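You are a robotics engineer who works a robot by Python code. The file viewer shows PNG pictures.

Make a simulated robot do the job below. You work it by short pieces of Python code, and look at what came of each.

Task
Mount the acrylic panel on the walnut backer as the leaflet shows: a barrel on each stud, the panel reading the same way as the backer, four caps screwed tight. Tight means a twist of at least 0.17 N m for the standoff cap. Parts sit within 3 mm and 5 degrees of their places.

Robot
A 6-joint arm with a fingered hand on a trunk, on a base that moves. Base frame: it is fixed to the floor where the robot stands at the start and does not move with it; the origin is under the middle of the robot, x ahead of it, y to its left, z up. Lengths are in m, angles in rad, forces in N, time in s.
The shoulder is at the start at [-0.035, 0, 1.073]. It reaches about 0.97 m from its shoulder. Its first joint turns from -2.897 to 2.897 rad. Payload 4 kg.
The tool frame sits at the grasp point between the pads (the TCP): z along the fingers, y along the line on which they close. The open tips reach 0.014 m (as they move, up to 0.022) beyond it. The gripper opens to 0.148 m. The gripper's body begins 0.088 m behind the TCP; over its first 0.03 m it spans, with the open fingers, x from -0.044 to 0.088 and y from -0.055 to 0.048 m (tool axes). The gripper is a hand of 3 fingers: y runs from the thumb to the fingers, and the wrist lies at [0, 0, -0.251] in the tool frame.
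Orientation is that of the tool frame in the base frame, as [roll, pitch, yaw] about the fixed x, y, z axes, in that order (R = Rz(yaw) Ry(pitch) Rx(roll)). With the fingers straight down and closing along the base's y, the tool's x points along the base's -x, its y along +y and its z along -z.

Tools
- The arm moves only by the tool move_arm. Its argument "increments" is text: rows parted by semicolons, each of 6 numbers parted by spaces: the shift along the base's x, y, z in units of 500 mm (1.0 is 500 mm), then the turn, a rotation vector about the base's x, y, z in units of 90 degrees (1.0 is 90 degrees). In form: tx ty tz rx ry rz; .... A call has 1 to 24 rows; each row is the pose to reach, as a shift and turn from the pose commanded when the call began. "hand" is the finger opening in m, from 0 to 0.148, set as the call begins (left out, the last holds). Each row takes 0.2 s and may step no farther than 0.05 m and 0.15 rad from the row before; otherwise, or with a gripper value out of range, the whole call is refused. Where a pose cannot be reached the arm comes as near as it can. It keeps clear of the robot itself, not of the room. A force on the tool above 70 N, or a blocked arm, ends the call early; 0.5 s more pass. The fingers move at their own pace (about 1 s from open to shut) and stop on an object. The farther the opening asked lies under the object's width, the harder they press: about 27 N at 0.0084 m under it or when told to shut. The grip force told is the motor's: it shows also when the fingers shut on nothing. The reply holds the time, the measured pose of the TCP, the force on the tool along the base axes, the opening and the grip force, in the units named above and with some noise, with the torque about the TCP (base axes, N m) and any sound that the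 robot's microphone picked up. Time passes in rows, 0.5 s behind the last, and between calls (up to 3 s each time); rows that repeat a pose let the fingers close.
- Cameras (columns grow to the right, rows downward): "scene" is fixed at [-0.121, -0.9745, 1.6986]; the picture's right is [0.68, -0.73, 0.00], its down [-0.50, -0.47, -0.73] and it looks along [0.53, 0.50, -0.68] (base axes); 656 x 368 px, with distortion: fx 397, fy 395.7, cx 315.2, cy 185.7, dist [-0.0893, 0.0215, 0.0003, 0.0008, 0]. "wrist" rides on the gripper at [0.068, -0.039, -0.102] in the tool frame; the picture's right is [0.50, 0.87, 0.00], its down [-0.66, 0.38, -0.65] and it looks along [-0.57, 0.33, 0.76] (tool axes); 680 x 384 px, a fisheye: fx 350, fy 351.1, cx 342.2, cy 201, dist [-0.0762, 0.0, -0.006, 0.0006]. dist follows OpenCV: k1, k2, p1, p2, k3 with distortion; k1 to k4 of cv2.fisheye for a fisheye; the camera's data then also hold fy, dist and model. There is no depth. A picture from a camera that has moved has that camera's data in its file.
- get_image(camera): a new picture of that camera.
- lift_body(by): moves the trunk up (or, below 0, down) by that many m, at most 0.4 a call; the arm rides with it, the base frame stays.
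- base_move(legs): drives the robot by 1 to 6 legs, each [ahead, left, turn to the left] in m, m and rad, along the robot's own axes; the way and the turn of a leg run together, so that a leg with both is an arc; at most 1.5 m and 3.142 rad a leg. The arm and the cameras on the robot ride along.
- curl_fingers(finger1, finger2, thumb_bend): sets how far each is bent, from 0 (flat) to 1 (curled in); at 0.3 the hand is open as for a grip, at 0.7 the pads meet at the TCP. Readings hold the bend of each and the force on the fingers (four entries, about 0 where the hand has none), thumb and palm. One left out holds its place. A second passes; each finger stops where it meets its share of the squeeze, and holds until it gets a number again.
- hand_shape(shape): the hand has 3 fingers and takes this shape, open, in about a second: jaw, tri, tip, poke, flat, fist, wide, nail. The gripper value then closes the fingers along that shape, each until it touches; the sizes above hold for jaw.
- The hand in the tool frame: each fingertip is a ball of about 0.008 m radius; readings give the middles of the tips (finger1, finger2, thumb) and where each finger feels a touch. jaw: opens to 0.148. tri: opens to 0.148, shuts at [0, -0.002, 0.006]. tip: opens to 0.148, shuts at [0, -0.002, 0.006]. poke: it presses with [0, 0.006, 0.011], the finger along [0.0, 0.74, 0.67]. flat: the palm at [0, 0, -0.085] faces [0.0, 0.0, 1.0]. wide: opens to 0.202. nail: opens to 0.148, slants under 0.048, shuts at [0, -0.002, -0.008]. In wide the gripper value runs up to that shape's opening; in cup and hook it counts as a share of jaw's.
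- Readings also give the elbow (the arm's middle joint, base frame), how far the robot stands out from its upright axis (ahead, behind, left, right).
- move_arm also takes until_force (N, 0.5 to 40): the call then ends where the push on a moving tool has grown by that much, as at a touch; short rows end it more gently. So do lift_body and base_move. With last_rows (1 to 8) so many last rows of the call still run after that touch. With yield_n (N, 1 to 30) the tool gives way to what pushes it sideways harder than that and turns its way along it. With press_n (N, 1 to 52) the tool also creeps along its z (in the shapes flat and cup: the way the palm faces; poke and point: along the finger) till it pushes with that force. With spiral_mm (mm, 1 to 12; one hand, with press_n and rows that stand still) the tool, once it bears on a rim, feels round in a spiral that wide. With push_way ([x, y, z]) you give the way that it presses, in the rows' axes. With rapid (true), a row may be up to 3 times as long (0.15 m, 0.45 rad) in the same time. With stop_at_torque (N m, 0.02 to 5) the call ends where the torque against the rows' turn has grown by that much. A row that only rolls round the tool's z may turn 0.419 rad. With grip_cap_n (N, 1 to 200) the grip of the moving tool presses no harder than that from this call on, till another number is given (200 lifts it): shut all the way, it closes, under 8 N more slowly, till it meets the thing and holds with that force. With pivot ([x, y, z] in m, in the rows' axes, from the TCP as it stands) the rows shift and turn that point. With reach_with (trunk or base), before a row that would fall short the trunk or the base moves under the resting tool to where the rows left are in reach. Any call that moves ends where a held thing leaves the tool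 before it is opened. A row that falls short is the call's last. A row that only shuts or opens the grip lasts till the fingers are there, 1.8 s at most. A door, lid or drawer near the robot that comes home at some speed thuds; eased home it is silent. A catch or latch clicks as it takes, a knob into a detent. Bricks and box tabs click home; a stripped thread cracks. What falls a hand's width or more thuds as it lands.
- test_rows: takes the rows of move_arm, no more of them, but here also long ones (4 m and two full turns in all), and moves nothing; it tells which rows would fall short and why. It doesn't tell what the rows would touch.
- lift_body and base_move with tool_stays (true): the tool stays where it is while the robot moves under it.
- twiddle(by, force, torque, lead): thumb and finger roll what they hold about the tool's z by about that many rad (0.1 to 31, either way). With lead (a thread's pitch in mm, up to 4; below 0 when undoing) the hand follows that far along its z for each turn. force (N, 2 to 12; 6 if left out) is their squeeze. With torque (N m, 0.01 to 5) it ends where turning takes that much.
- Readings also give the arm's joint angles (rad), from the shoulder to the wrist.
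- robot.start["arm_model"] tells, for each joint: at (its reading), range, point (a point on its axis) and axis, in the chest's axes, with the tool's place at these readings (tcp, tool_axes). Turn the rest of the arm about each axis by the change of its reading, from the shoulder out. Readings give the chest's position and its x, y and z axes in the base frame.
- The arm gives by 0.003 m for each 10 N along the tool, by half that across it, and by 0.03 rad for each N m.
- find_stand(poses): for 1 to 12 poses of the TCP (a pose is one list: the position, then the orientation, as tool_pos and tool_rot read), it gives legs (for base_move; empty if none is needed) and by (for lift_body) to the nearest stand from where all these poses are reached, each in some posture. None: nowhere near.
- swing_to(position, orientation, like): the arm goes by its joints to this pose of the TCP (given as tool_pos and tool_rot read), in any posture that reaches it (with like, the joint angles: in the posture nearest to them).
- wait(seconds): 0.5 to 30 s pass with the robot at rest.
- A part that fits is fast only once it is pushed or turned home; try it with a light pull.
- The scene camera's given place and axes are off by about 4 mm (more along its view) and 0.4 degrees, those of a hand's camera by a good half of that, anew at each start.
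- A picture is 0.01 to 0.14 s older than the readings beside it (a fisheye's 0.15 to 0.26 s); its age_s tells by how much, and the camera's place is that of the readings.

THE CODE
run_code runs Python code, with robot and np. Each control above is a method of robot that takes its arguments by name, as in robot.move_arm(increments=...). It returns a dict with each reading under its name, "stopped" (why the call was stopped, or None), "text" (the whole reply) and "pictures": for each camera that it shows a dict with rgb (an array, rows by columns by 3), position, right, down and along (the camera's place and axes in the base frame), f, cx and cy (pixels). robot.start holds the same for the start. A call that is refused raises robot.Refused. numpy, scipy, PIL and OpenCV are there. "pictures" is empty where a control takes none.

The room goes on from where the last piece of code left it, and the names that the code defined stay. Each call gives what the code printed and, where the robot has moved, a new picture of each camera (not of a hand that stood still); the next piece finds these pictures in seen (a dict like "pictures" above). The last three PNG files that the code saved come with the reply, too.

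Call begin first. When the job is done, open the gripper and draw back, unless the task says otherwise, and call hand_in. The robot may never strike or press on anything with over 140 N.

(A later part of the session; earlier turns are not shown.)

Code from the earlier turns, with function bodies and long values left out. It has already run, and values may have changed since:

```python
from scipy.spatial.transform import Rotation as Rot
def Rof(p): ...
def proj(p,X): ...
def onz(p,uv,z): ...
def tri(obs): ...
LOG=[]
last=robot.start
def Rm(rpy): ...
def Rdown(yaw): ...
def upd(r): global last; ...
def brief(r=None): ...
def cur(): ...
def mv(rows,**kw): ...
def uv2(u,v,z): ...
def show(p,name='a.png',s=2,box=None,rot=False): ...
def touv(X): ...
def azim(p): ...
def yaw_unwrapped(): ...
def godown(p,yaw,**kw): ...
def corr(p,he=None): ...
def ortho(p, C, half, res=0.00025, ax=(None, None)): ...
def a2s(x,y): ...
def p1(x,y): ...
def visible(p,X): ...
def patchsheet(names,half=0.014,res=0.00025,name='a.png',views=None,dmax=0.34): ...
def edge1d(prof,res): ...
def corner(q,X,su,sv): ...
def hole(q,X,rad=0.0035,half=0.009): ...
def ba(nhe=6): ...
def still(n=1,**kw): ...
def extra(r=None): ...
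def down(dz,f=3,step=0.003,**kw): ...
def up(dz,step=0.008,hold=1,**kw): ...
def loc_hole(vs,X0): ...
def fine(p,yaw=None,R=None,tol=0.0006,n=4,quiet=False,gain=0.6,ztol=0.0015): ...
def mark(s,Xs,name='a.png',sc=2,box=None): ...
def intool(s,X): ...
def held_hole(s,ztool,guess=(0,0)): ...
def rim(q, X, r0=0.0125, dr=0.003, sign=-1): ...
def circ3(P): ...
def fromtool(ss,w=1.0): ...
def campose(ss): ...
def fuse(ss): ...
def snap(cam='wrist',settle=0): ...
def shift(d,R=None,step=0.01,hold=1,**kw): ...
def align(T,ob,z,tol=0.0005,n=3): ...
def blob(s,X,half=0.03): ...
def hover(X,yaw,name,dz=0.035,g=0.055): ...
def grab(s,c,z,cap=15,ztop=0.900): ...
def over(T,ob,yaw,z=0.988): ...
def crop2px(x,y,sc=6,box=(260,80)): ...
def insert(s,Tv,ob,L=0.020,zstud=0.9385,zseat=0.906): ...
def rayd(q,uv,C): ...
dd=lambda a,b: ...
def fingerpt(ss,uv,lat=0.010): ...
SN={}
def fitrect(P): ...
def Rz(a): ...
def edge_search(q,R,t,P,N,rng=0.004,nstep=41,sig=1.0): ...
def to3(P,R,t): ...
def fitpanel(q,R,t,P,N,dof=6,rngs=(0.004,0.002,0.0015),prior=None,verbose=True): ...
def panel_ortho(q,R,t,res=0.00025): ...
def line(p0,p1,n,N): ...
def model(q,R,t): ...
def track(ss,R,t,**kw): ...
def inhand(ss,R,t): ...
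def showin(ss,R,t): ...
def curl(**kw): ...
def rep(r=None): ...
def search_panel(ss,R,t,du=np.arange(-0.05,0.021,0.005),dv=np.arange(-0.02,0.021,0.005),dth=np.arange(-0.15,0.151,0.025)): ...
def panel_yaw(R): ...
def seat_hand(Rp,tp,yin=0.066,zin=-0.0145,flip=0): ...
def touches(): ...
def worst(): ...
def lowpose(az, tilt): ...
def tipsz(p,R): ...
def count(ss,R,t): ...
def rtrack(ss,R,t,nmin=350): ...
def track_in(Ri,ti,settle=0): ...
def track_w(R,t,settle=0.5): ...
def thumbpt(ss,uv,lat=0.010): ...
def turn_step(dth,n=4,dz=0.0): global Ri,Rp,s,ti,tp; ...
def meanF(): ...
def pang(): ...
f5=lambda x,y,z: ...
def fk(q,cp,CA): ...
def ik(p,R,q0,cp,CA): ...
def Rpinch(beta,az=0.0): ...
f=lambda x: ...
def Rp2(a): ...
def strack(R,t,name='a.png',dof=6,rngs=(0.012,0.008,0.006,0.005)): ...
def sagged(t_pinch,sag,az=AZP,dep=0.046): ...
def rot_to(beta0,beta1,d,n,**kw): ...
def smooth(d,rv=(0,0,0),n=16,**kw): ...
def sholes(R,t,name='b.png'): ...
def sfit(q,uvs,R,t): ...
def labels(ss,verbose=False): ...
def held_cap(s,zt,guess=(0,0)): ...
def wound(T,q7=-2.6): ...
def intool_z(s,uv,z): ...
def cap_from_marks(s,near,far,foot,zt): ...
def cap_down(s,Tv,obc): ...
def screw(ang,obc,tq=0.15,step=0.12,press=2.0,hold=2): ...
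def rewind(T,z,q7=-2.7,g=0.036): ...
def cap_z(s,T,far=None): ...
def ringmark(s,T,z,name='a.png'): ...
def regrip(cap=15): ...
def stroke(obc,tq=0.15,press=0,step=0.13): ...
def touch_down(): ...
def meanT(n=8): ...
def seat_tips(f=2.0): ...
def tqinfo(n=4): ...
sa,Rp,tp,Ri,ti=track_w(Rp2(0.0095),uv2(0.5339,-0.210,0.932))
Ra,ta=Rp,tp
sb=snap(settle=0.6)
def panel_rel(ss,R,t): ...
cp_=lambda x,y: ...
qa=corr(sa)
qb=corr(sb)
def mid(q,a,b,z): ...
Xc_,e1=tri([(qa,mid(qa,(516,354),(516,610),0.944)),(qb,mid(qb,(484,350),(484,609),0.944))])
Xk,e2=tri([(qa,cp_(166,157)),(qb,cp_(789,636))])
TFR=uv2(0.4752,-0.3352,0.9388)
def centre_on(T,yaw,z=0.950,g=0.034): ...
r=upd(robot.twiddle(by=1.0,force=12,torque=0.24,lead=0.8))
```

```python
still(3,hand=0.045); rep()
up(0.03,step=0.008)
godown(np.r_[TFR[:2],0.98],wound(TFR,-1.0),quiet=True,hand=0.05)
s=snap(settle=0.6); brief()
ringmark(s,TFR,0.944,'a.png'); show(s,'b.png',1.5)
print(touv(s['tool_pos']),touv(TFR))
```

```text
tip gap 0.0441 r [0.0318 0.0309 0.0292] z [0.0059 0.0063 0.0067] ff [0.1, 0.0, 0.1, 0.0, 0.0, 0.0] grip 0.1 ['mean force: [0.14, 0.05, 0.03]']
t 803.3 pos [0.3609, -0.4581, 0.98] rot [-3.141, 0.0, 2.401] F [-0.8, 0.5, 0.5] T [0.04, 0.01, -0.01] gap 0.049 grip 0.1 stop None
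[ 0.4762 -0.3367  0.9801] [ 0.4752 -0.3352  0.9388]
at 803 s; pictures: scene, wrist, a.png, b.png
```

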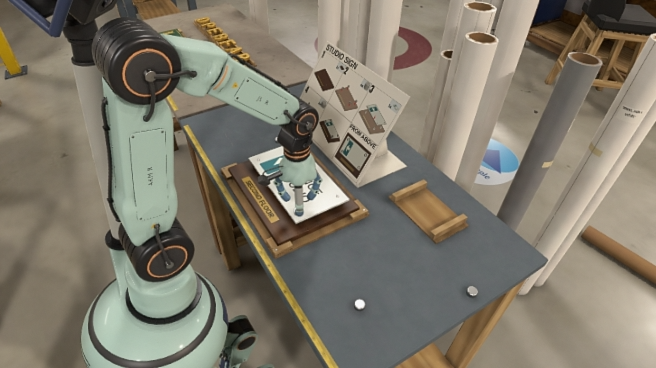

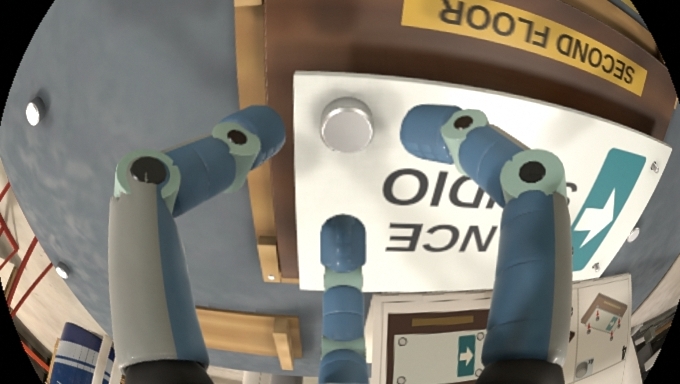

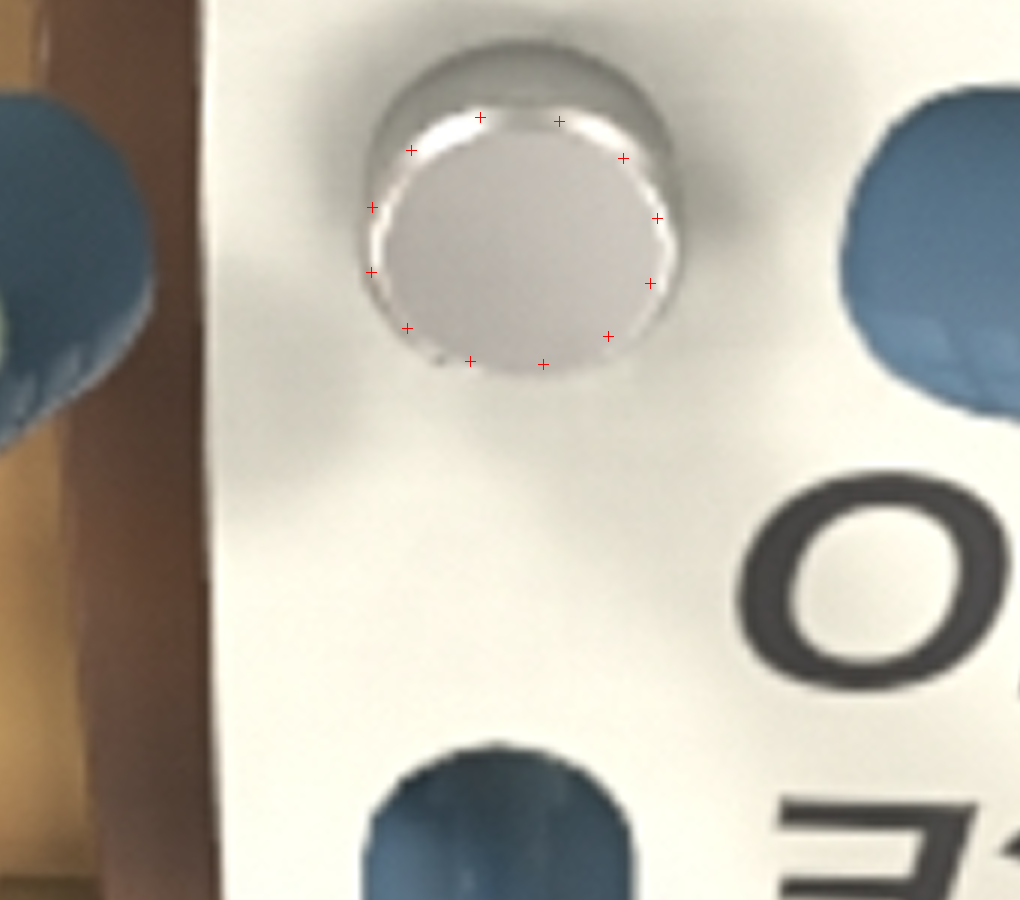

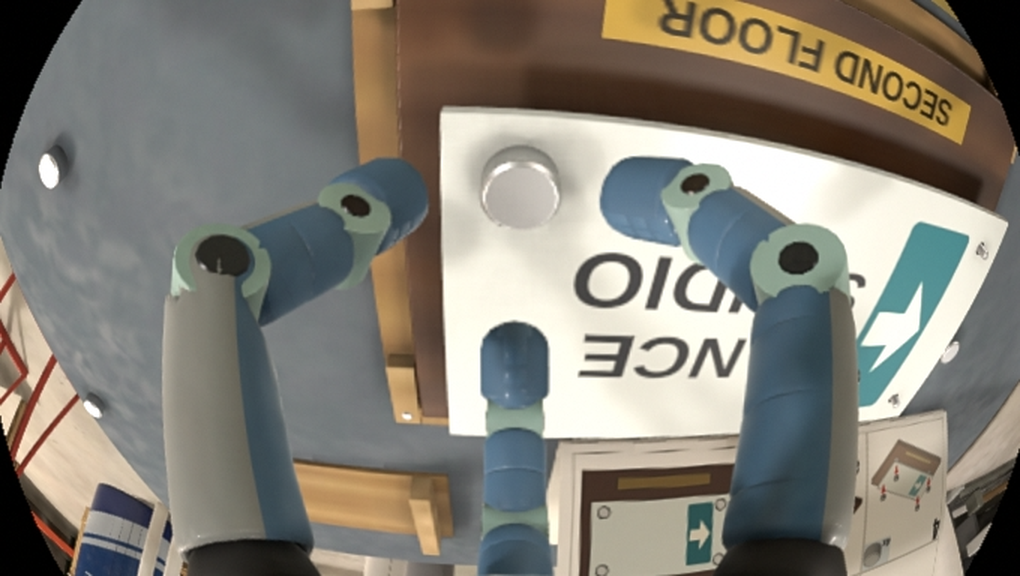

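```python
sFR0=s
for r in LOG:
    if r.get('t') and 700<r['t']<799 and r['finger_gap']<0.029 and r['gripper_force']>3:
        ft=np.array(r['fingertips']); an=np.degrees(np.arctan2(ft[:,1],ft[:,0]))
        print(r['t'],'z',r['tool_pos'][2],'yaw',r['tool_rot'][2],'Tz',r['wrist_torque'][2],'Fz',r['wrist_force'][2],'ff',r['finger forces'][:3],'g',r['gripper_force'],'an',an.round(0),'r',(np.hypot(ft[:,0],ft[:,1])*1000).round(1),'z',(ft[:,2]*1000).round(1),(r['stopped'] or '')[:30])
print(robot.start.keys())
```

```text
700.8 z 0.9486 yaw -2.182 Tz 0.0 Fz 0.7 ff [12.4, 12.5, 0.0] g 15.0 an [ 29. 149. -89.] r [17.1 17.7 17.9] z [4.7 5.6 6.5] 
705.3 z 0.9492 yaw 1.498 Tz 0.06 Fz 0.5 ff [12.0, 13.7, 0.0] g 14.8 an [ 25. 150. -89.] r [16.4 16.7 17.9] z [4.5 5.5 6.5] 
709.8 z 0.9488 yaw -1.097 Tz 0.07 Fz -0.1 ff [13.4, 13.2, 0.0] g 14.7 an [ 28. 149. -92.] r [17.4 17.9 17.4] z [4.9 4.8 6.3] 
729.2 z 0.9502 yaw 1.502 Tz 0.06 Fz 7.1 ff [4.0, 4.2, 0.0] g 5.2 an [ 35. 156. -89.] r [17.8 18.1 18.1] z [4.4 4.2 4.1] 
733.9 z 0.9518 yaw -0.36 Tz 0.12 Fz 10.2 ff [14.7, 15.2, 0.0] g 14.1 an [ 36. 148. -93.] r [14.6 16.1 14.4] z [2.5 3.3 3.6] stopped in row 18: the torque 
734.6 z 0.9519 yaw -0.362 Tz 0.06 Fz 9.4 ff [4.0, 5.8, 0.1] g 5.1 an [ 35. 152. -91.] r [15.1 16.8 17.9] z [3.5 2.7 3.8] 
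735.0 z 0.9519 yaw -0.362 Tz 0.03 Fz 10.6 ff [5.3, 4.8, 0.0] g 4.9 an [ 35. 152. -91.] r [15.1 16.8 17.9] z [3.5 2.7 3.8] 
735.4 z 0.952 yaw -0.362 Tz 0.06 Fz 9.6 ff [5.2, 4.6, 0.0] g 4.9 an [ 30. 152. -91.] r [15.1 16.8 17.9] z [3.5 2.7 3.8] 
735.7 z 0.952 yaw -0.362 Tz 0.02 Fz 11.7 ff [5.5, 4.2, 0.0] g 5.1 an [ 30. 152. -91.] r [15.1 16.8 17.9] z [3.5 2.7 3.8] 
736.0 z 0.952 yaw -0.362 Tz 0.01 Fz 10.6 ff [5.4, 4.3, 0.0] g 5.5 an [ 30. 152. -91.] r [15.1 16.8 17.9] z [3.5 2.7 3.8] 
736.5 z 0.952 yaw -0.362 Tz 0.08 Fz 11.0 ff [5.5, 4.6, 0.0] g 5.1 an [ 30. 152. -91.] r [15.1 16.8 17.9] z [3.5 2.7 3.8] 
736.8 z 0.9522 yaw -0.362 Tz 0.05 Fz 11.5 ff [5.1, 5.4, 0.0] g 4.8 an [ 30. 152. -91.] r [15.1 16.8 17.9] z [3.5 2.7 3.8] 
737.1 z 0.9522 yaw -0.362 Tz 0.0 Fz 10.6 ff [5.3, 5.3, 0.0] g 5.4 an [ 30. 152. -91.] r [15.1 16.8 17.9] z [3.5 2.7 3.8] 
752.5 z 0.9476 yaw 3.073 Tz 0.2 Fz 1.0 ff [13.7, 14.7, 0.1] g 17.9 an [ 21. 145. -91.] r [17.2 18.1 16.7] z [3.4 4.2 3. ] stopped in row 7: the torque g
752.9 z 0.9475 yaw 3.075 Tz 0.22 Fz 1.1 ff [14.0, 15.8, 0.0] g 17.9 an [ 24. 145. -91.] r [16.7 18.1 16.7] z [4.5 4.2 3. ] 
753.6 z 0.9485 yaw 3.07 Tz 0.08 Fz 4.9 ff [14.5, 17.2, 0.1] g 18.0 an [  37. -139.  -89.] r [16.9 13.4 12.6] z [ 3.8 -2.6  2.1] 
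754.2 z 0.949 yaw 3.07 Tz 0.03 Fz 5.2 ff [14.5, 17.7, 0.1] g 17.9 an [  34. -139.  -89.] r [16.  13.4 12.6] z [ 4.3 -2.6  2.1] 
754.5 z 0.9489 yaw 3.069 Tz 0.05 Fz 5.7 ff [14.6, 17.5, 0.0] g 18.2 an [  34. -139.  -89.] r [16.  13.4 12.6] z [ 4.3 -2.6  2.1] 
755.2 z 0.9489 yaw 3.015 Tz 0.06 Fz 5.1 ff [14.2, 17.2, 0.1] g 17.9 an [  30. -139.  -92.] r [16.4 13.4 13. ] z [ 3.  -2.6  3.4] 
755.6 z 0.9489 yaw 3.015 Tz 0.03 Fz 5.7 ff [14.1, 17.0, 0.0] g 18.3 an [  30. -139.  -92.] r [16.4 13.4 13. ] z [ 3.  -2.6  3.4] 
755.9 z 0.9489 yaw 3.017 Tz 0.04 Fz 6.5 ff [14.2, 17.0, 0.0] g 17.9 an [  30. -139.  -92.] r [16.4 13.4 13. ] z [ 3.  -2.6  3.4] 
756.2 z 0.9489 yaw 3.017 Tz 0.04 Fz 6.0 ff [14.1, 17.1, 0.0] g 17.7 an [  30. -139.  -92.] r [16.4 13.4 13. ] z [ 3.  -2.6  3.4] 
756.5 z 0.9489 yaw 3.017 Tz 0.04 Fz 5.9 ff [13.9, 17.0, 0.0] g 17.8 an [  30. -139.  -92.] r [16.5 13.4 13. ] z [ 4.6 -2.6  3.4] 
757.2 z 0.949 yaw 2.956 Tz 0.09 Fz 5.0 ff [13.7, 15.2, 0.0] g 18.5 an [  27. -139.  -92.] r [15.2 13.4 13. ] z [ 5.7 -2.6  3.4] 
757.5 z 0.949 yaw 2.956 Tz 0.02 Fz 5.7 ff [13.8, 15.2, 0.1] g 17.8 an [  27. -139.  -92.] r [15.2 13.4 13. ] z [ 5.7 -2.6  3.4] 
757.9 z 0.949 yaw 2.956 Tz 0.06 Fz 5.7 ff [13.7, 15.0, 0.1] g 18.1 an [  27. -139.  -92.] r [15.2 13.4 13. ] z [ 5.7 -2.6  3.4] 
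758.2 z 0.949 yaw 2.956 Tz 0.05 Fz 5.3 ff [13.5, 14.8, 0.0] g 17.7 an [  27. -139.  -92.] r [15.2 13.4 13. ] z [ 5.7 -2.6  3.4] 
758.6 z 0.9481 yaw 2.956 Tz 0.08 Fz 4.5 ff [13.4, 14.6, 0.0] g 18.2 an [  27. -139.  -92.] r [15.2 13.4 13. ] z [ 5.7 -2.6  3.4] 
759.3 z 0.9481 yaw 2.898 Tz 0.05 Fz 6.1 ff [14.1, 0.0, 0.0] g 17.8 an [  29. -139.  -91.] r [15.6 13.4 11.5] z [ 4.3 -2.6  2.4] 
759.6 z 0.9482 yaw 2.897 Tz 0.07 Fz 6.3 ff [14.1, 0.0, 0.0] g 17.9 an [  29. -139.  -91.] r [15.6 13.4 11.5] z [ 4.3 -2.6  2.4] 
759.9 z 0.9482 yaw 2.897 Tz 0.01 Fz 7.5 ff [14.1, 0.0, 0.0] g 18.3 an [  29. -139.  -91.] r [15.6 13.4 11.5] z [ 4.3 -2.6  2.4] 
760.2 z 0.9482 yaw 2.897 Tz 0.1 Fz 6.2 ff [14.1, 0.1, 0.0] g 18.5 an [  29. -139.  -91.] r [15.6 13.4 11.5] z [ 4.3 -2.6  2.4] 
760.5 z 0.9482 yaw 2.897 Tz 0.09 Fz 6.0 ff [14.1, 0.0, 0.0] g 18.2 an [  29. -139.  -91.] r [15.6 13.4 11.5] z [ 4.3 -2.6  2.4] 
dict_keys(['stopped', 'text', 't', 'tool_pos', 'tool_rot', 'wrist_force', 'wrist_torque', 'finger_gap', 'gripper_force', 'shape', 'bend', 'finger forces', 'fingertips', 'joint angles', 'elbow', 'trunk travel left (down, up)', 'robot x, y, heading', 'stands out', 'chest position', 'chest axes', 'pictures', 'arm_model'])
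at 803 s; pictures: none, as the robot has not moved
```

```python
def tips(r=None):
    r=r or last; ft=np.array(r['fingertips']); an=np.degrees(np.arctan2(ft[:,1],ft[:,0]))
    print('t',r['t'],'z',r['tool_pos'][2],'Tz',r['wrist_torque'][2],'F',meanF(),'ff',r['finger forces'][:3],'g',r['gripper_force'],'an',an.round(0),'r',(np.hypot(ft[:,0],ft[:,1])*1000).round(1),'z',(ft[:,2]*1000).round(1),'q7',r['joint angles'][6],(r['stopped'] or '')[:60])
def recentre(T,z,yaw=None):
    s=snap(settle=0.5); yaw=yaw_unwrapped() if yaw is None else yaw
    rv=Rot.from_matrix(Rdown(yaw)@Rm(s['tool_rot']).T).as_rotvec(); rv[2]=0
    if np.linalg.norm(rv)<0.008: rv*=0
    d=np.r_[T[:2],z]-s['tool_pos']; n=int(np.ceil(max(np.linalg.norm(d),1e-4)/0.005))
    row=np.r_[d,rv]; mv([row*(i+1)/n for i in range(n)]+[row]); return d
still(2,hand=0.040)
print(recentre(TFR,0.957)*1000); 
still(2,hand=0.032)
print(recentre(TFR,0.9495)*1000); still(3); tips(); print(touches())
s=snap(settle=0.5); print(touv(s['tool_pos'])-touv(TFR)); ringmark(s,TFR,0.944,'a.png')
```

```text
[ -0.5734   1.7057 -23.098 ]
[ 0.2319  0.5384 -8.034 ]
t 809.9 z 0.9492 Tz 0.04 F [-0.11 -0.06  0.3 ] ff [0.0, 0.0, 0.1] g 0.2 an [ 30. 150. -90.] r [22.7 24.2 24.6] z [6.1 6.2 6.1] q7 -0.949 
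[None, None, None]
[-0.      0.0007  0.0102]
at 810 s; pictures: scene, wrist, a.png
```

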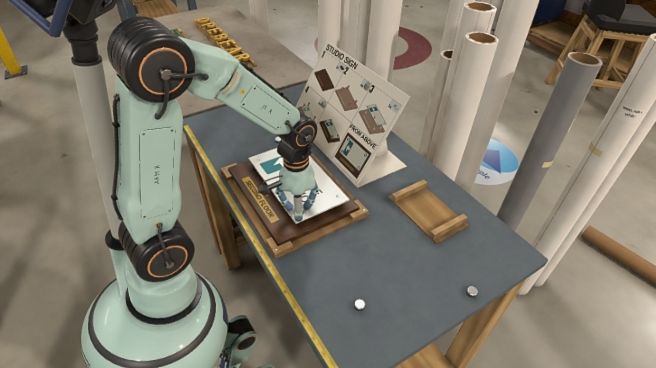

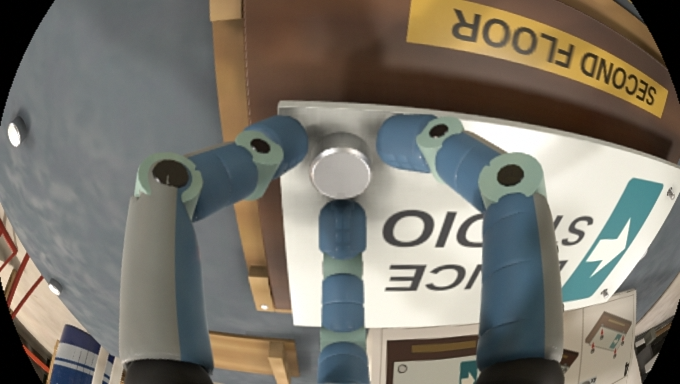

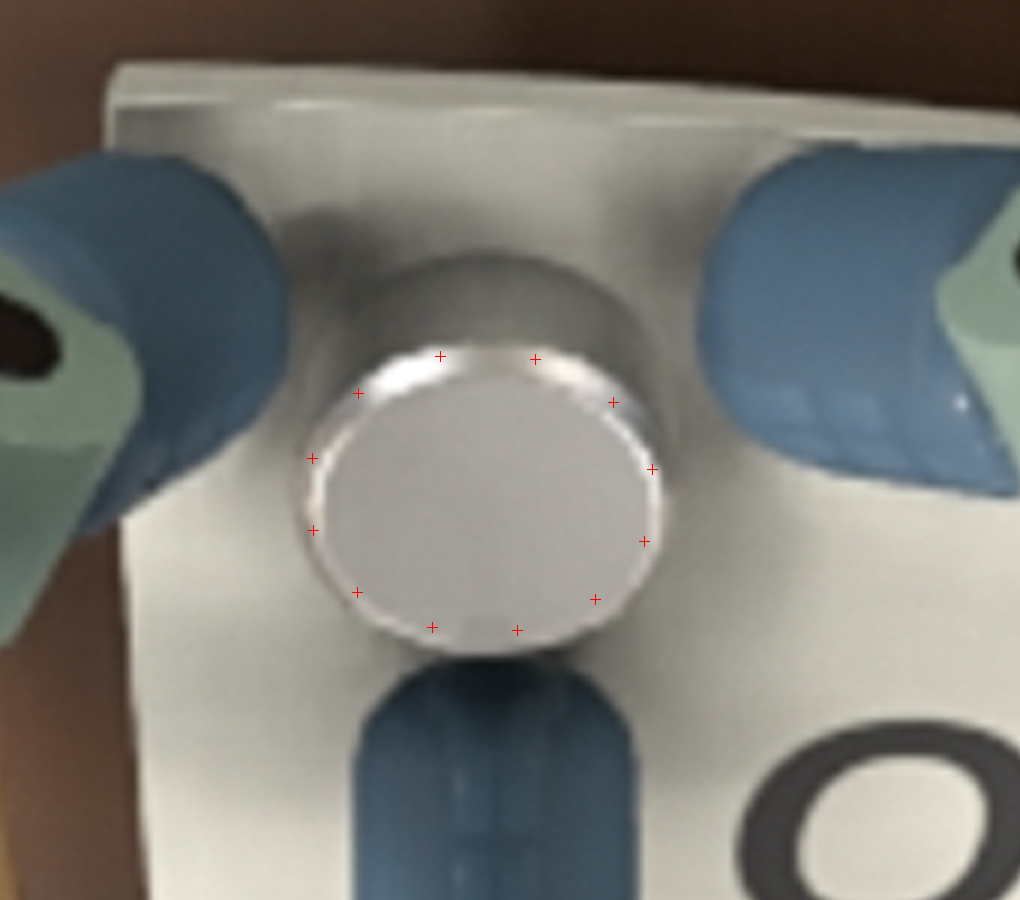

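```python
still(2,hand=0.029); tips(); print(touches())
for i in range(9):
    shift([0,0,-0.0006],hold=3); print(last['tool_pos'][2],meanF(),touches())
    if meanF()[2]>3.0: break
still(4,hand=0.0,grip_cap_n=16); still(3); tips(); print(touches()); print(circ3(last['fingertips']))
s=snap(settle=0.3); ringmark(s,TFR,0.944,'a.png')
```

```text
t 811.0 z 0.9492 Tz -0.04 F [-0.5   0.11  0.32] ff [0.1, 0.0, 0.1] g 0.0 an [ 34. 150. -89.] r [22.4 23.2 23.3] z [5.1 6.3 6.3] q7 -0.949 
[None, None, None]
0.9492 [ 0.42  0.03 -0.24] [None, None, None]
0.9492 [-0.06  0.13 -0.08] [None, None, None]
0.9486 [ 0.1  -0.01  0.01] [None, None, None]
0.9484 [-0.65  0.62  2.52] [[0.0182, 0.0101, 0.015], [-0.0184, 0.0113, 0.0155], [0.0006, -0.0238, 0.0148]]
0.9485 [-0.44  0.68  2.06] [[0.017, 0.0118, 0.0154], [-0.0178, 0.0109, 0.015], None]
0.9486 [-1.06 -1.13  3.22] [None, None, [-0.0003, -0.0252, 0.0139]]
t 818.6 z 0.9471 Tz -0.02 F [-0.19 -1.23  2.06] ff [14.7, 13.9, 0.0] g 16.2 an [ 30. 151. -90.] r [17.7 18.5 16.1] z [4.7 4.7 4.1] q7 -0.953 
[[0.0113, 0.0073, 0.0044], [-0.0115, 0.0068, 0.005], [-0.0002, -0.0128, 0.0065]]
(array([-0.0004,  0.0014]), np.float64(0.01747925941617041))
Traceback (most recent call last):
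  File "code109", line 7, in <module>
    s=snap(settle=0.3); ringmark(s,TFR,0.944,'a.png')
  File "code25", line 7, in snap
    if settle: upd(robot.wait(seconds=settle))
                   ~~~~~~~~~~^^^^^^^^^^^^^^^^
Refused: 0.3 is not a number from 0.5 to 30
at 819 s; pictures: scene, wrist
```

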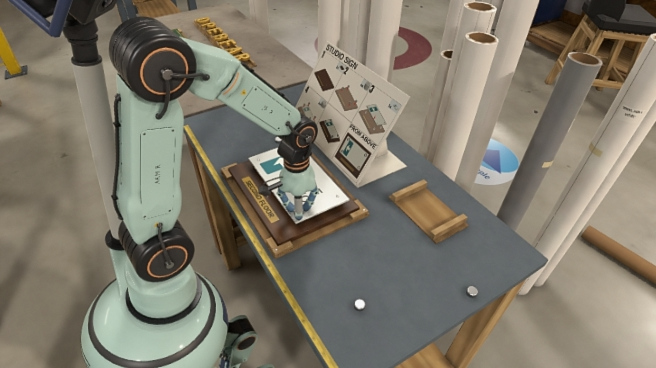

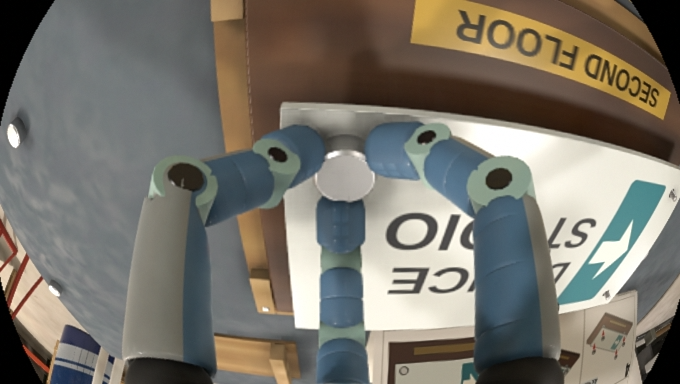

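```python
def pulse(ang=0.7,tq=0.24,step=0.04,press=2.5,release=True,c=(0,0)):
    n=int(np.ceil(abs(ang)/step)); rows=[np.r_[0,0,0,0,0,-ang*(i+1)/n] for i in range(n)]
    y0=yaw_unwrapped(); kw=dict(press_n=press) if press else {}
    pv=cur()[1]@np.array([c[0],c[1],0.008])
    r=mv(rows,stop_at_torque=tq,pivot=[float(x) for x in pv],**kw); st=r['stopped']; T0=r['wrist_torque'][2]
    print('turned %.2f'%(y0-yaw_unwrapped()),st); tips(); print('  ',touches(),[e for e in extra() if e.split(':')[0] not in('mean force','touch','stopped') and not e.startswith('joints')])
    r=still(1); tips()
    if release: still(2,hand=0.030); tips()
    return st,T0
pulse(c=(-0.0003,0.0007))
s=snap(settle=0.5); ringmark(s,TFR,0.944,'a.png')
```

```text
turned 0.70 None
t 823.9 z 0.9473 Tz 0.13 F [-0.9 -0.8  3.3] ff [13.8, 12.3, 0.1] g 15.9 an [ 23. 148. -90.] r [14.6 14.1 13.3] z [4.4 4.3 3.9] q7 -0.255 
   [[0.0112, 0.0065, 0.0089], [-0.011, 0.0074, 0.0075], [0.0005, -0.0132, 0.0046]] []
t 824.4 z 0.9472 Tz 0.18 F [-0.41 -0.89  2.54] ff [13.7, 12.9, 0.1] g 15.8 an [ 23. 146. -90.] r [14.6 14.8 13.3] z [4.4 4.2 3.9] q7 -0.257 
t 825.6 z 0.9469 Tz 0.0 F [-0.1  -0.02  1.81] ff [0.1, 0.1, 0.0] g 0.0 an [ 23. 147. -91.] r [19.8 20.6 20.2] z [3.5 4.4 3.9] q7 -0.248
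at 826 s; pictures: scene, wrist, a.png
```

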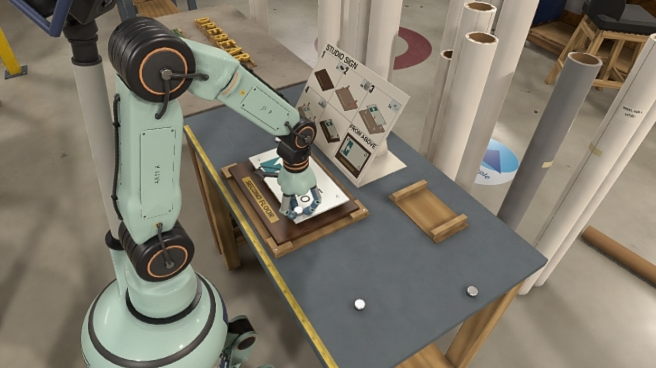

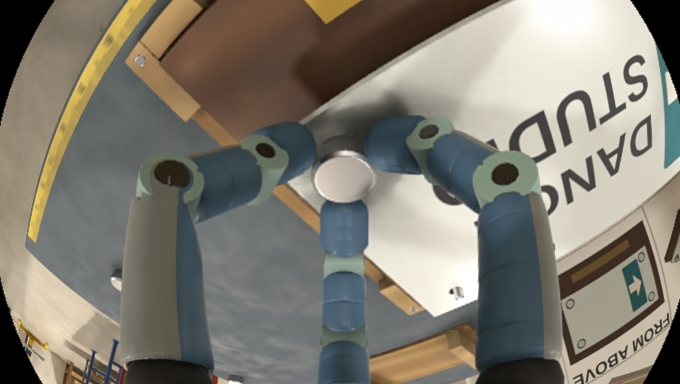

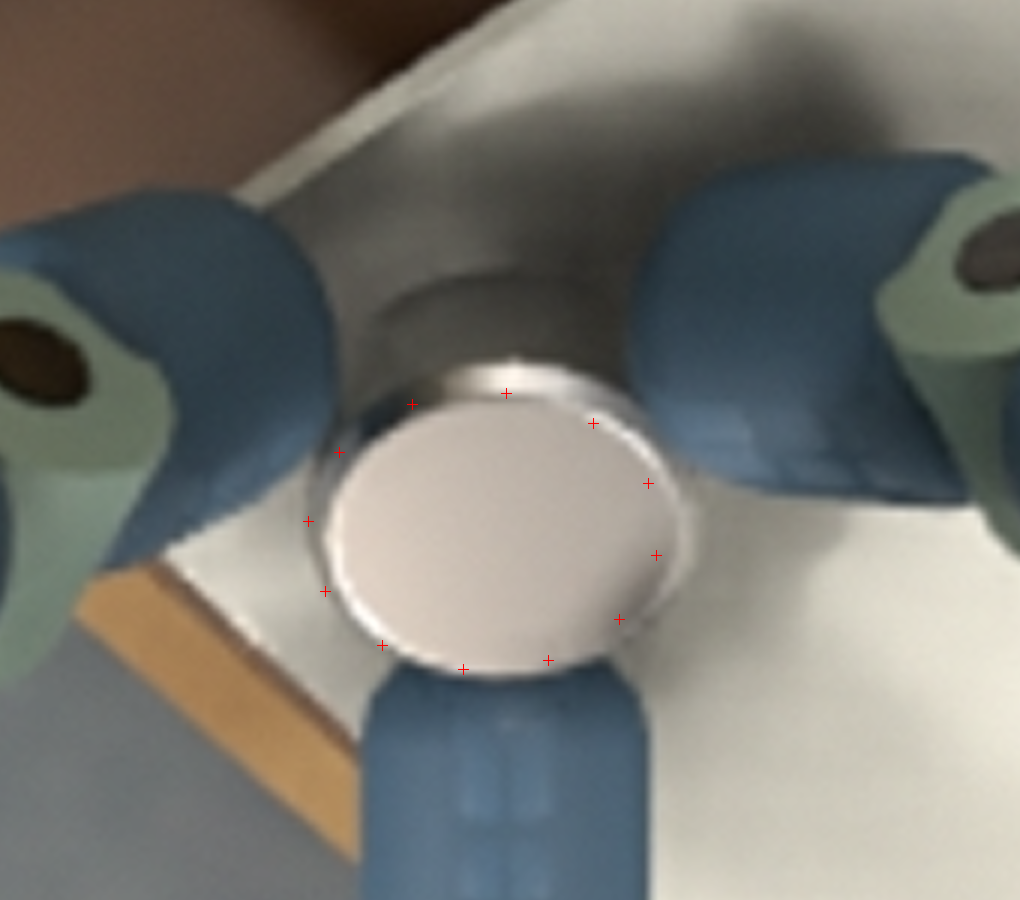

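```python
still(3,hand=0.033); up(0.002); still(2,hand=0.030); tips()
def seat(f=2.5,n=10):
    for i in range(n):
        shift([0,0,-0.0006],hold=2)
        t_=[x for x in touches() if x is not None and x[2]>0.012]
        if meanF()[2]>f and (t_ or meanF()[2]>2*f): break
    print('seat',last['tool_pos'][2],meanF(),touches())
seat()
still(4,hand=0.0,grip_cap_n=24); still(2); tips(); print(touches()); print(circ3(last['fingertips']))
pulse(ang=0.6,tq=0.25,step=0.04,press=3.0,release=False)
s=snap(); ringmark(s,TFR,0.944,'a.png'); tips(); still(2,hand=0.030); tips()
```

```text
t 828.9 z 0.9488 Tz 0.0 F [ 0.   -0.09  0.57] ff [0.1, 0.3, 0.0] g 0.2 an [ 28. 150. -91.] r [22.9 23.3 23.8] z [5.7 6.2 5.1] q7 -0.248 
seat 0.9477 [-0.34 -1.6   6.58] [[0.0183, 0.0093, 0.0149], None, [-0.0025, -0.0238, 0.0149]]
t 834.1 z 0.9463 Tz 0.07 F [-1.    0.25  3.58] ff [21.8, 23.5, 0.0] g 23.9 an [ 24. 150. -86.] r [17.1 17.2 16. ] z [5.4 4.7 4.7] q7 -0.244 
[[0.0105, 0.0059, 0.0054], [-0.0119, 0.0071, 0.0065], [0.0003, -0.0108, 0.0065]]
(array([0.    , 0.0008]), np.float64(0.016806531247786506))
turned 0.33 stopped in row 10: the torque grew by the amount asked; the commanded pose is now the measured one
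t 837.0 z 0.9462 Tz 0.29 F [ 0.7 -0.3  1.3] ff [24.8, 25.4, 0.0] g 24.3 an [ 23. 143. -89.] r [17.3 18.7 14.7] z [5.5 4.9 4.6] q7 0.091 stopped in row 10: the torque grew by the amount asked; the 
   [[0.0114, 0.0049, 0.0055], [-0.0103, 0.0077, 0.0049], [-0.0001, -0.011, 0.0045]] ['stopped in row 10: the torque grew by the amount asked; the commanded pose is now the measured one']
t 837.5 z 0.9462 Tz 0.32 F [0.21 0.47 0.34] ff [24.1, 26.0, 0.0] g 24.0 an [ 23. 148. -89.] r [16.6 18.3 14.7] z [5.5 5.5 4.6] q7 0.091 
t 837.5 z 0.9462 Tz 0.32 F [0.21 0.47 0.34] ff [24.1, 26.0, 0.0] g 24.0 an [ 23. 148. -89.] r [16.6 18.3 14.7] z [5.5 5.5 4.6] q7 0.091 
t 838.9 z 0.9466 Tz 0.02 F [-2.24  1.97  1.88] ff [0.2, 1.5, 0.0] g 0.0 an [ 22. 138. -89.] r [20.8 22.3 18.6] z [5.4 5.1 4.8] q7 0.101
at 839 s; pictures: scene, wrist, a.png
```

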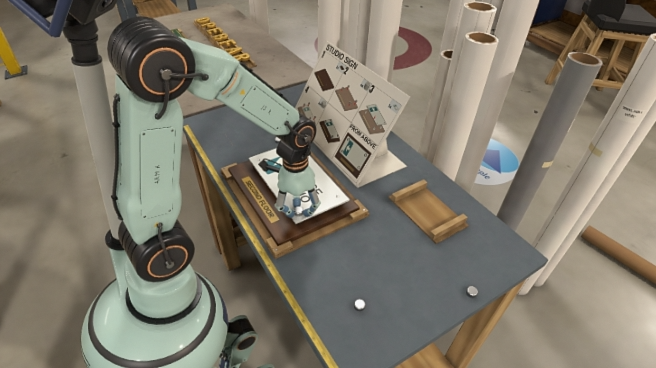

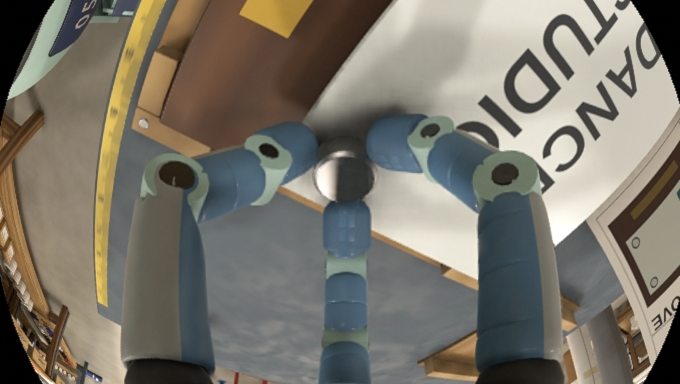

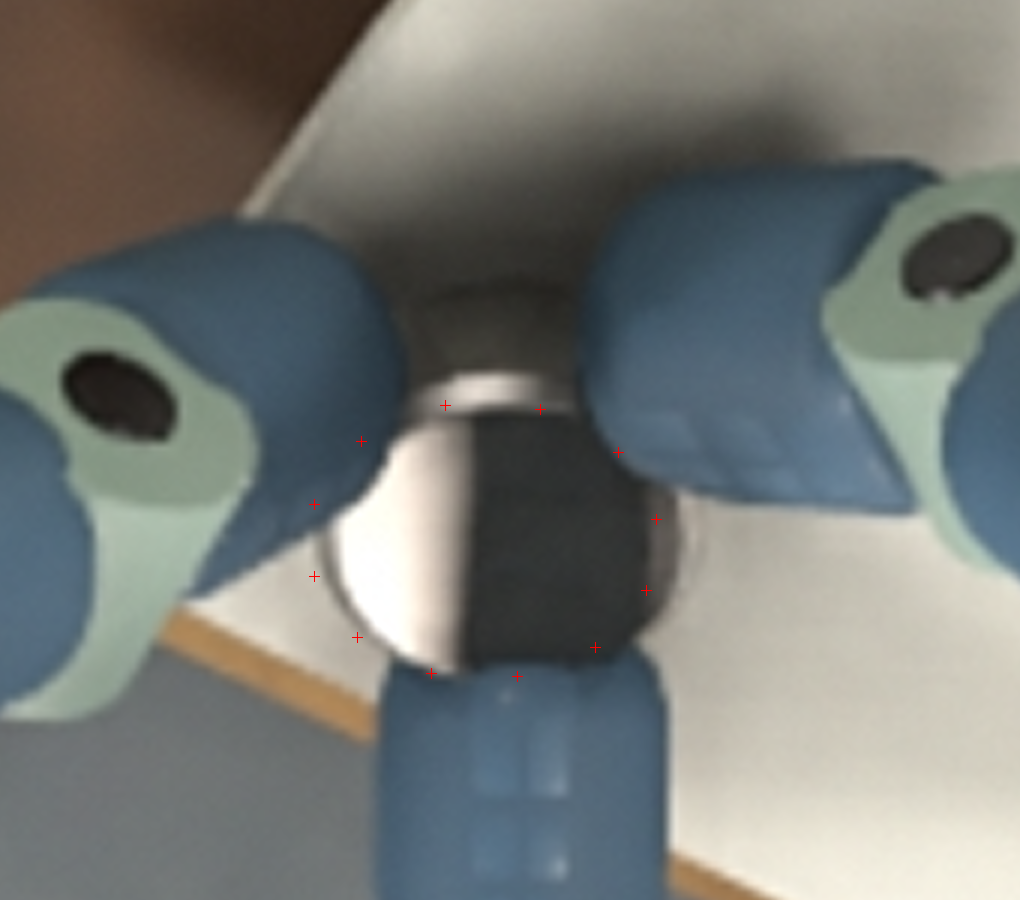

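```python
still(2,hand=0.036); up(0.004,step=0.002); still(2,hand=0.045); up(0.04,step=0.008)
X=uv2(0.48,-0.615,0.892)
s,c2=hover(X,wound(X,-1.0),'a.png',dz=0.04,g=0.055); brief(); print(last['joint angles'])
```

```text
score 5.9743385 found [ 0.4796 -0.6147  0.892 ] rad 0.01215094689040127 moved [-0.342   0.3949  0.    ]
t 847.0 pos [0.2848, -0.7248, 0.9333] rot [-3.141, -0.003, 1.728] F [-0.1, -1.0, 0.1] T [-0.03, 0.03, -0.03] gap 0.0559 grip 0.0 stop None
[0.632, 0.195, 0.0, 2.07, 0.15, 0.747, -1.18]
at 847 s; pictures: scene, wrist, a.png
```

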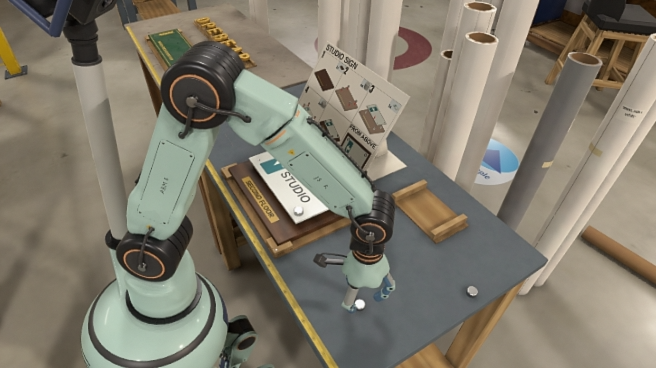

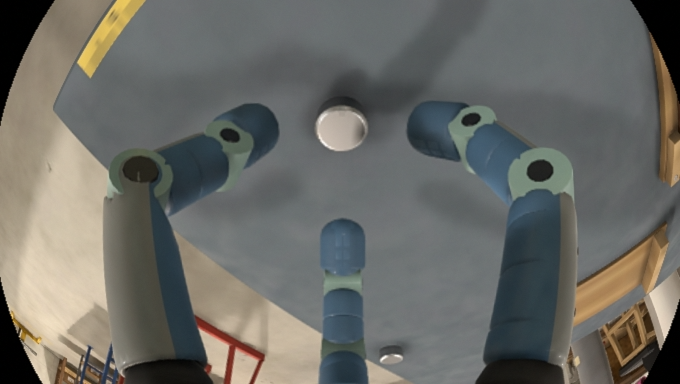

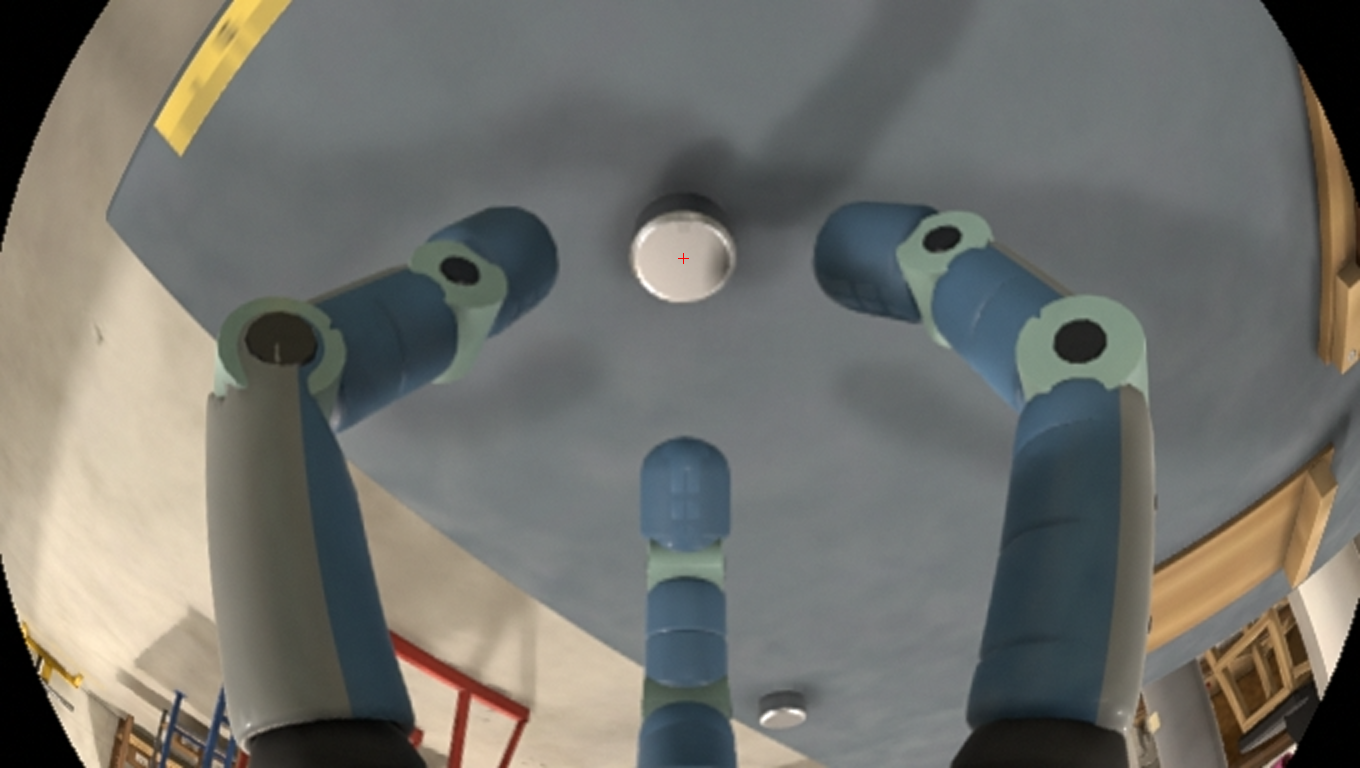

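```python
def pick_cap(c):
    still(2,hand=0.042)
    print(recentre(c,0.905)*1000); print(recentre(c,0.8975)*1000)
    seat(f=2.0)
    still(2,hand=0.030,grip_cap_n=15); still(4,hand=0.0); tips(); print(touches())
    s=snap(settle=0.5); zt=s['tool_pos'][2]-0.892; print('zt',zt,'cap in tool',intool(s,c)*1000)
    up(0.016,step=0.004); up(0.07,step=0.012); tips()
    s=snap(settle=0.5); show(s,'a.png',6,(260,80,430,240)); return s,zt
s,zt=pick_cap(c2)
```

```text
[  0.3837  -0.7127 -28.001 ]
[-1.1163  1.4625 -7.2633]
seat 0.895 [0.19 0.01 2.01] [None, [-0.0242, 0.013, 0.0146], None]
t 857.9 z 0.8934 Tz 0.01 F [0.   0.19 0.14] ff [8.3, 8.4, 0.0] g 13.1 an [ 31. 149. -92.] r [16.9 17.4 18.8] z [4.5 4.5 4.3] q7 -1.192 
[[0.0111, 0.0063, 0.0035], [-0.0103, 0.0056, 0.0039], [0.0004, -0.0128, 0.0044]]
zt 0.0018348822283998922 cap in tool [-0.4017 -0.1247  1.8334]
t 861.3 z 0.9826 Tz 0.0 F [-1.   0.1 -0.4] ff [10.6, 10.9, 0.0] g 14.9 an [ 32. 151. -90.] r [17.4 17.  17.7] z [4.1 4.1 5. ] q7 -1.168
at 862 s; pictures: scene, wrist, a.png
```

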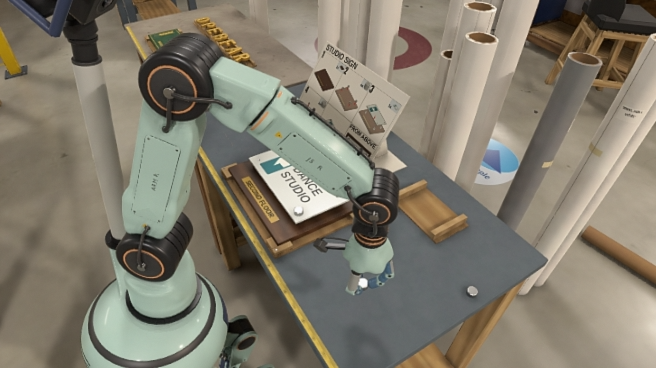

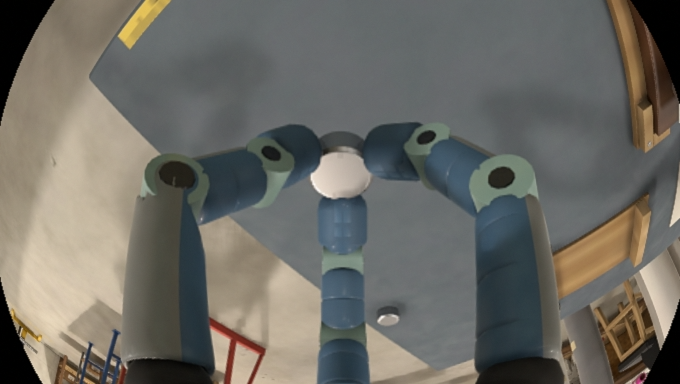

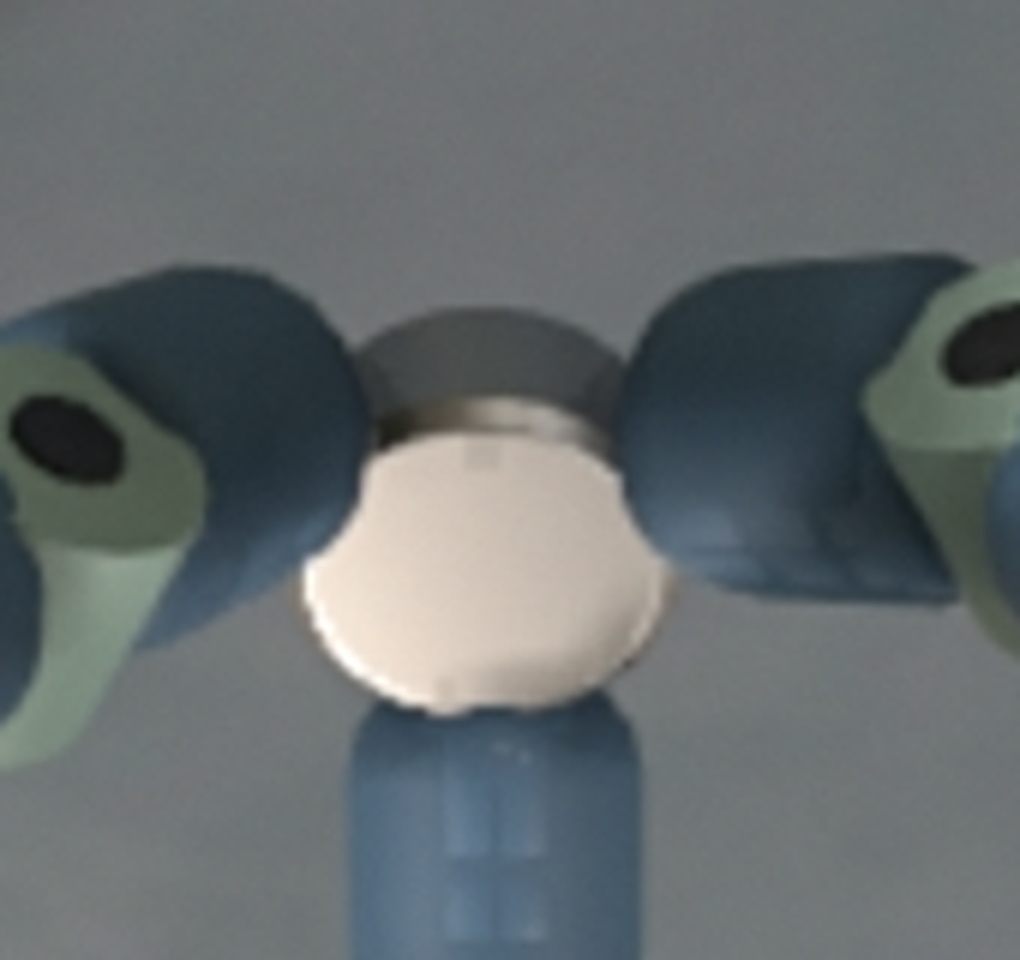

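```python
print({k:touv(v) for k,v in SN.items()})
TBL=uv2(0.5925,-0.0845,0.9388)
obc=cap_from_marks(s,(485,432),(485,712),(485,306),0.002)
up(0.015)
godown(np.r_[TBL[:2],1.0],wound(TBL,-2.6),quiet=True); brief(); print(last['joint angles'])
s=over(TBL,obc,wound(TBL,-2.6),z=0.985); tips()
```

```text
{'studFR': array([ 0.4751, -0.3359,  0.9387]), 'studBR': array([ 0.5952, -0.3345,  0.9385]), 'studFL': array([ 0.4726, -0.0854,  0.9397]), 'studBL': array([ 0.5922, -0.0845,  0.9398])}
top centre [ 0.4237 -0.7517  2.    ] dia 21.59493567510745 foot centre [ 0.4485 -0.802  14.    ]
t 868.4 pos [0.5427, -0.2492, 0.9999] rot [3.142, 0.0, -1.854] F [-1.0, 0.5, -0.1] T [-0.03, -0.02, 0.01] gap 0.028 grip 15.3 stop None
[-0.606, 0.389, 0.0, 1.52, -0.108, 1.098, -2.496]
t 869.5 z 0.9846 Tz 0.04 F [-0.26 -0.13 -0.06] ff [10.3, 10.8, 0.0] g 15.4 an [ 31. 149. -90.] r [16.1 15.6 18.6] z [3.6 2.9 4.5] q7 -2.494
at 870 s; pictures: scene, wrist, a.png
```

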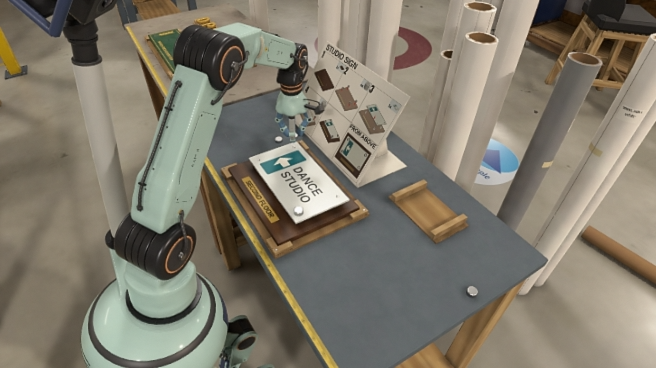

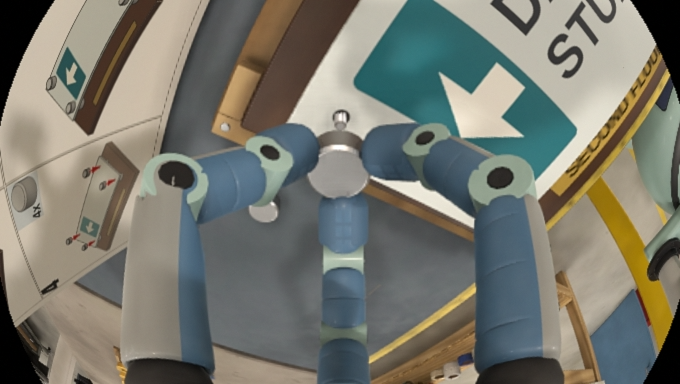

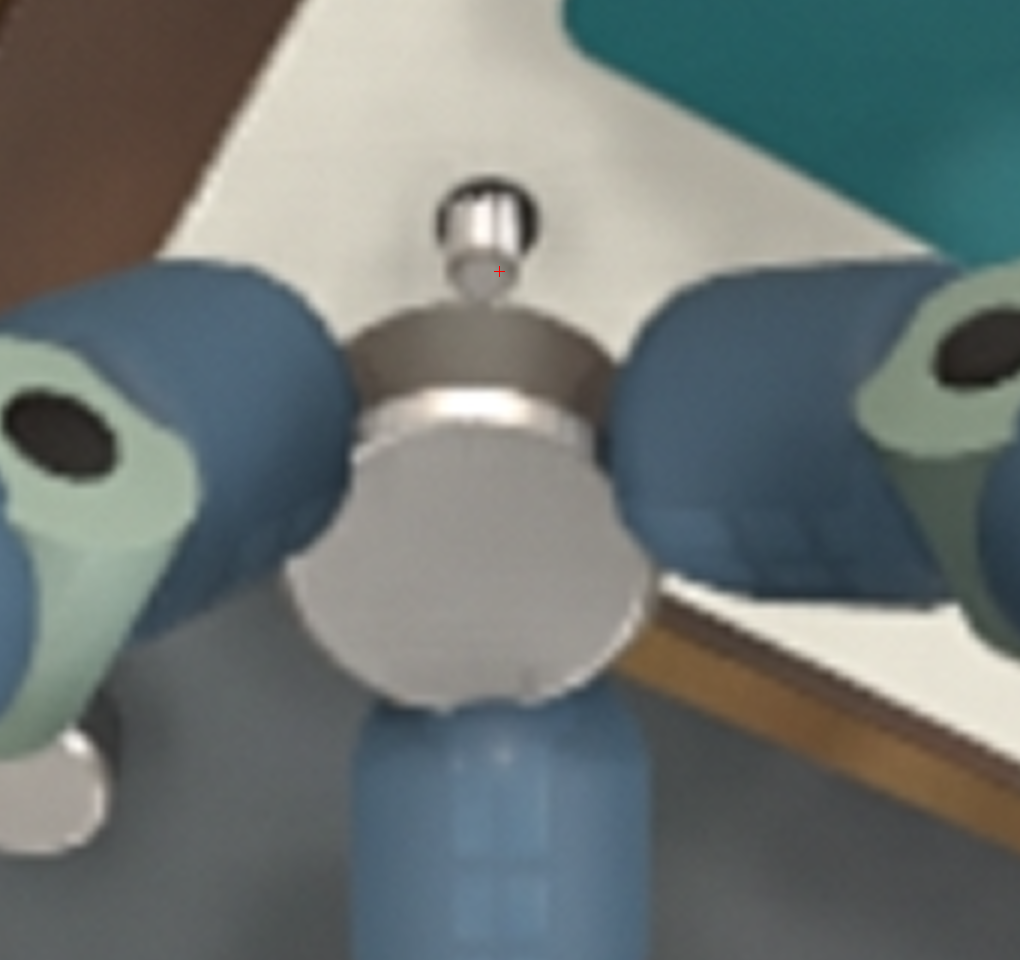

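```python
obc=cap_from_marks(s,(470,420),(470,707),(477,302),0.002)
Tv=onz(corr(s),crop2px(482,276),0.9394); print(touv(Tv))
s=cap_down(s,Tv,obc); tips(); show(s,'a.png',6,(260,80,430,240))
```

```text
top centre [ 0.5123 -1.8687  2.    ] dia 22.008957245980092 foot centre [ 0.4246 -1.4315 14.    ]
[ 0.5936 -0.0837  0.9394]
shift [ -1.0078   2.273  -27.1119]
tip gap 0.0267 r [0.0167 0.0153 0.0182] z [0.0044 0.003  0.0049] ff [10.7, 8.0, 0.0, 0.0, 11.3, 0.1] grip 15.2 ['mean force: [-1.0, -2.69, -2.16]', 'touch: [[0.0113, 0.0057, 0.0044], [-0.0085, 0.0057, 0.0047], [0.0, -0.0152, 0.0062]]']
cap bottom [ 0.5926 -0.0828  0.938 ] [0.02, -0.03, -0.05]
t 873.6 z 0.9513 Tz -0.05 F [-1.   -2.69 -2.16] ff [10.7, 8.0, 0.0] g 15.2 an [ 28. 150. -90.] r [16.7 15.3 18.2] z [4.4 3.  4.9] q7 -2.482
at 874 s; pictures: scene, wrist, a.png
```

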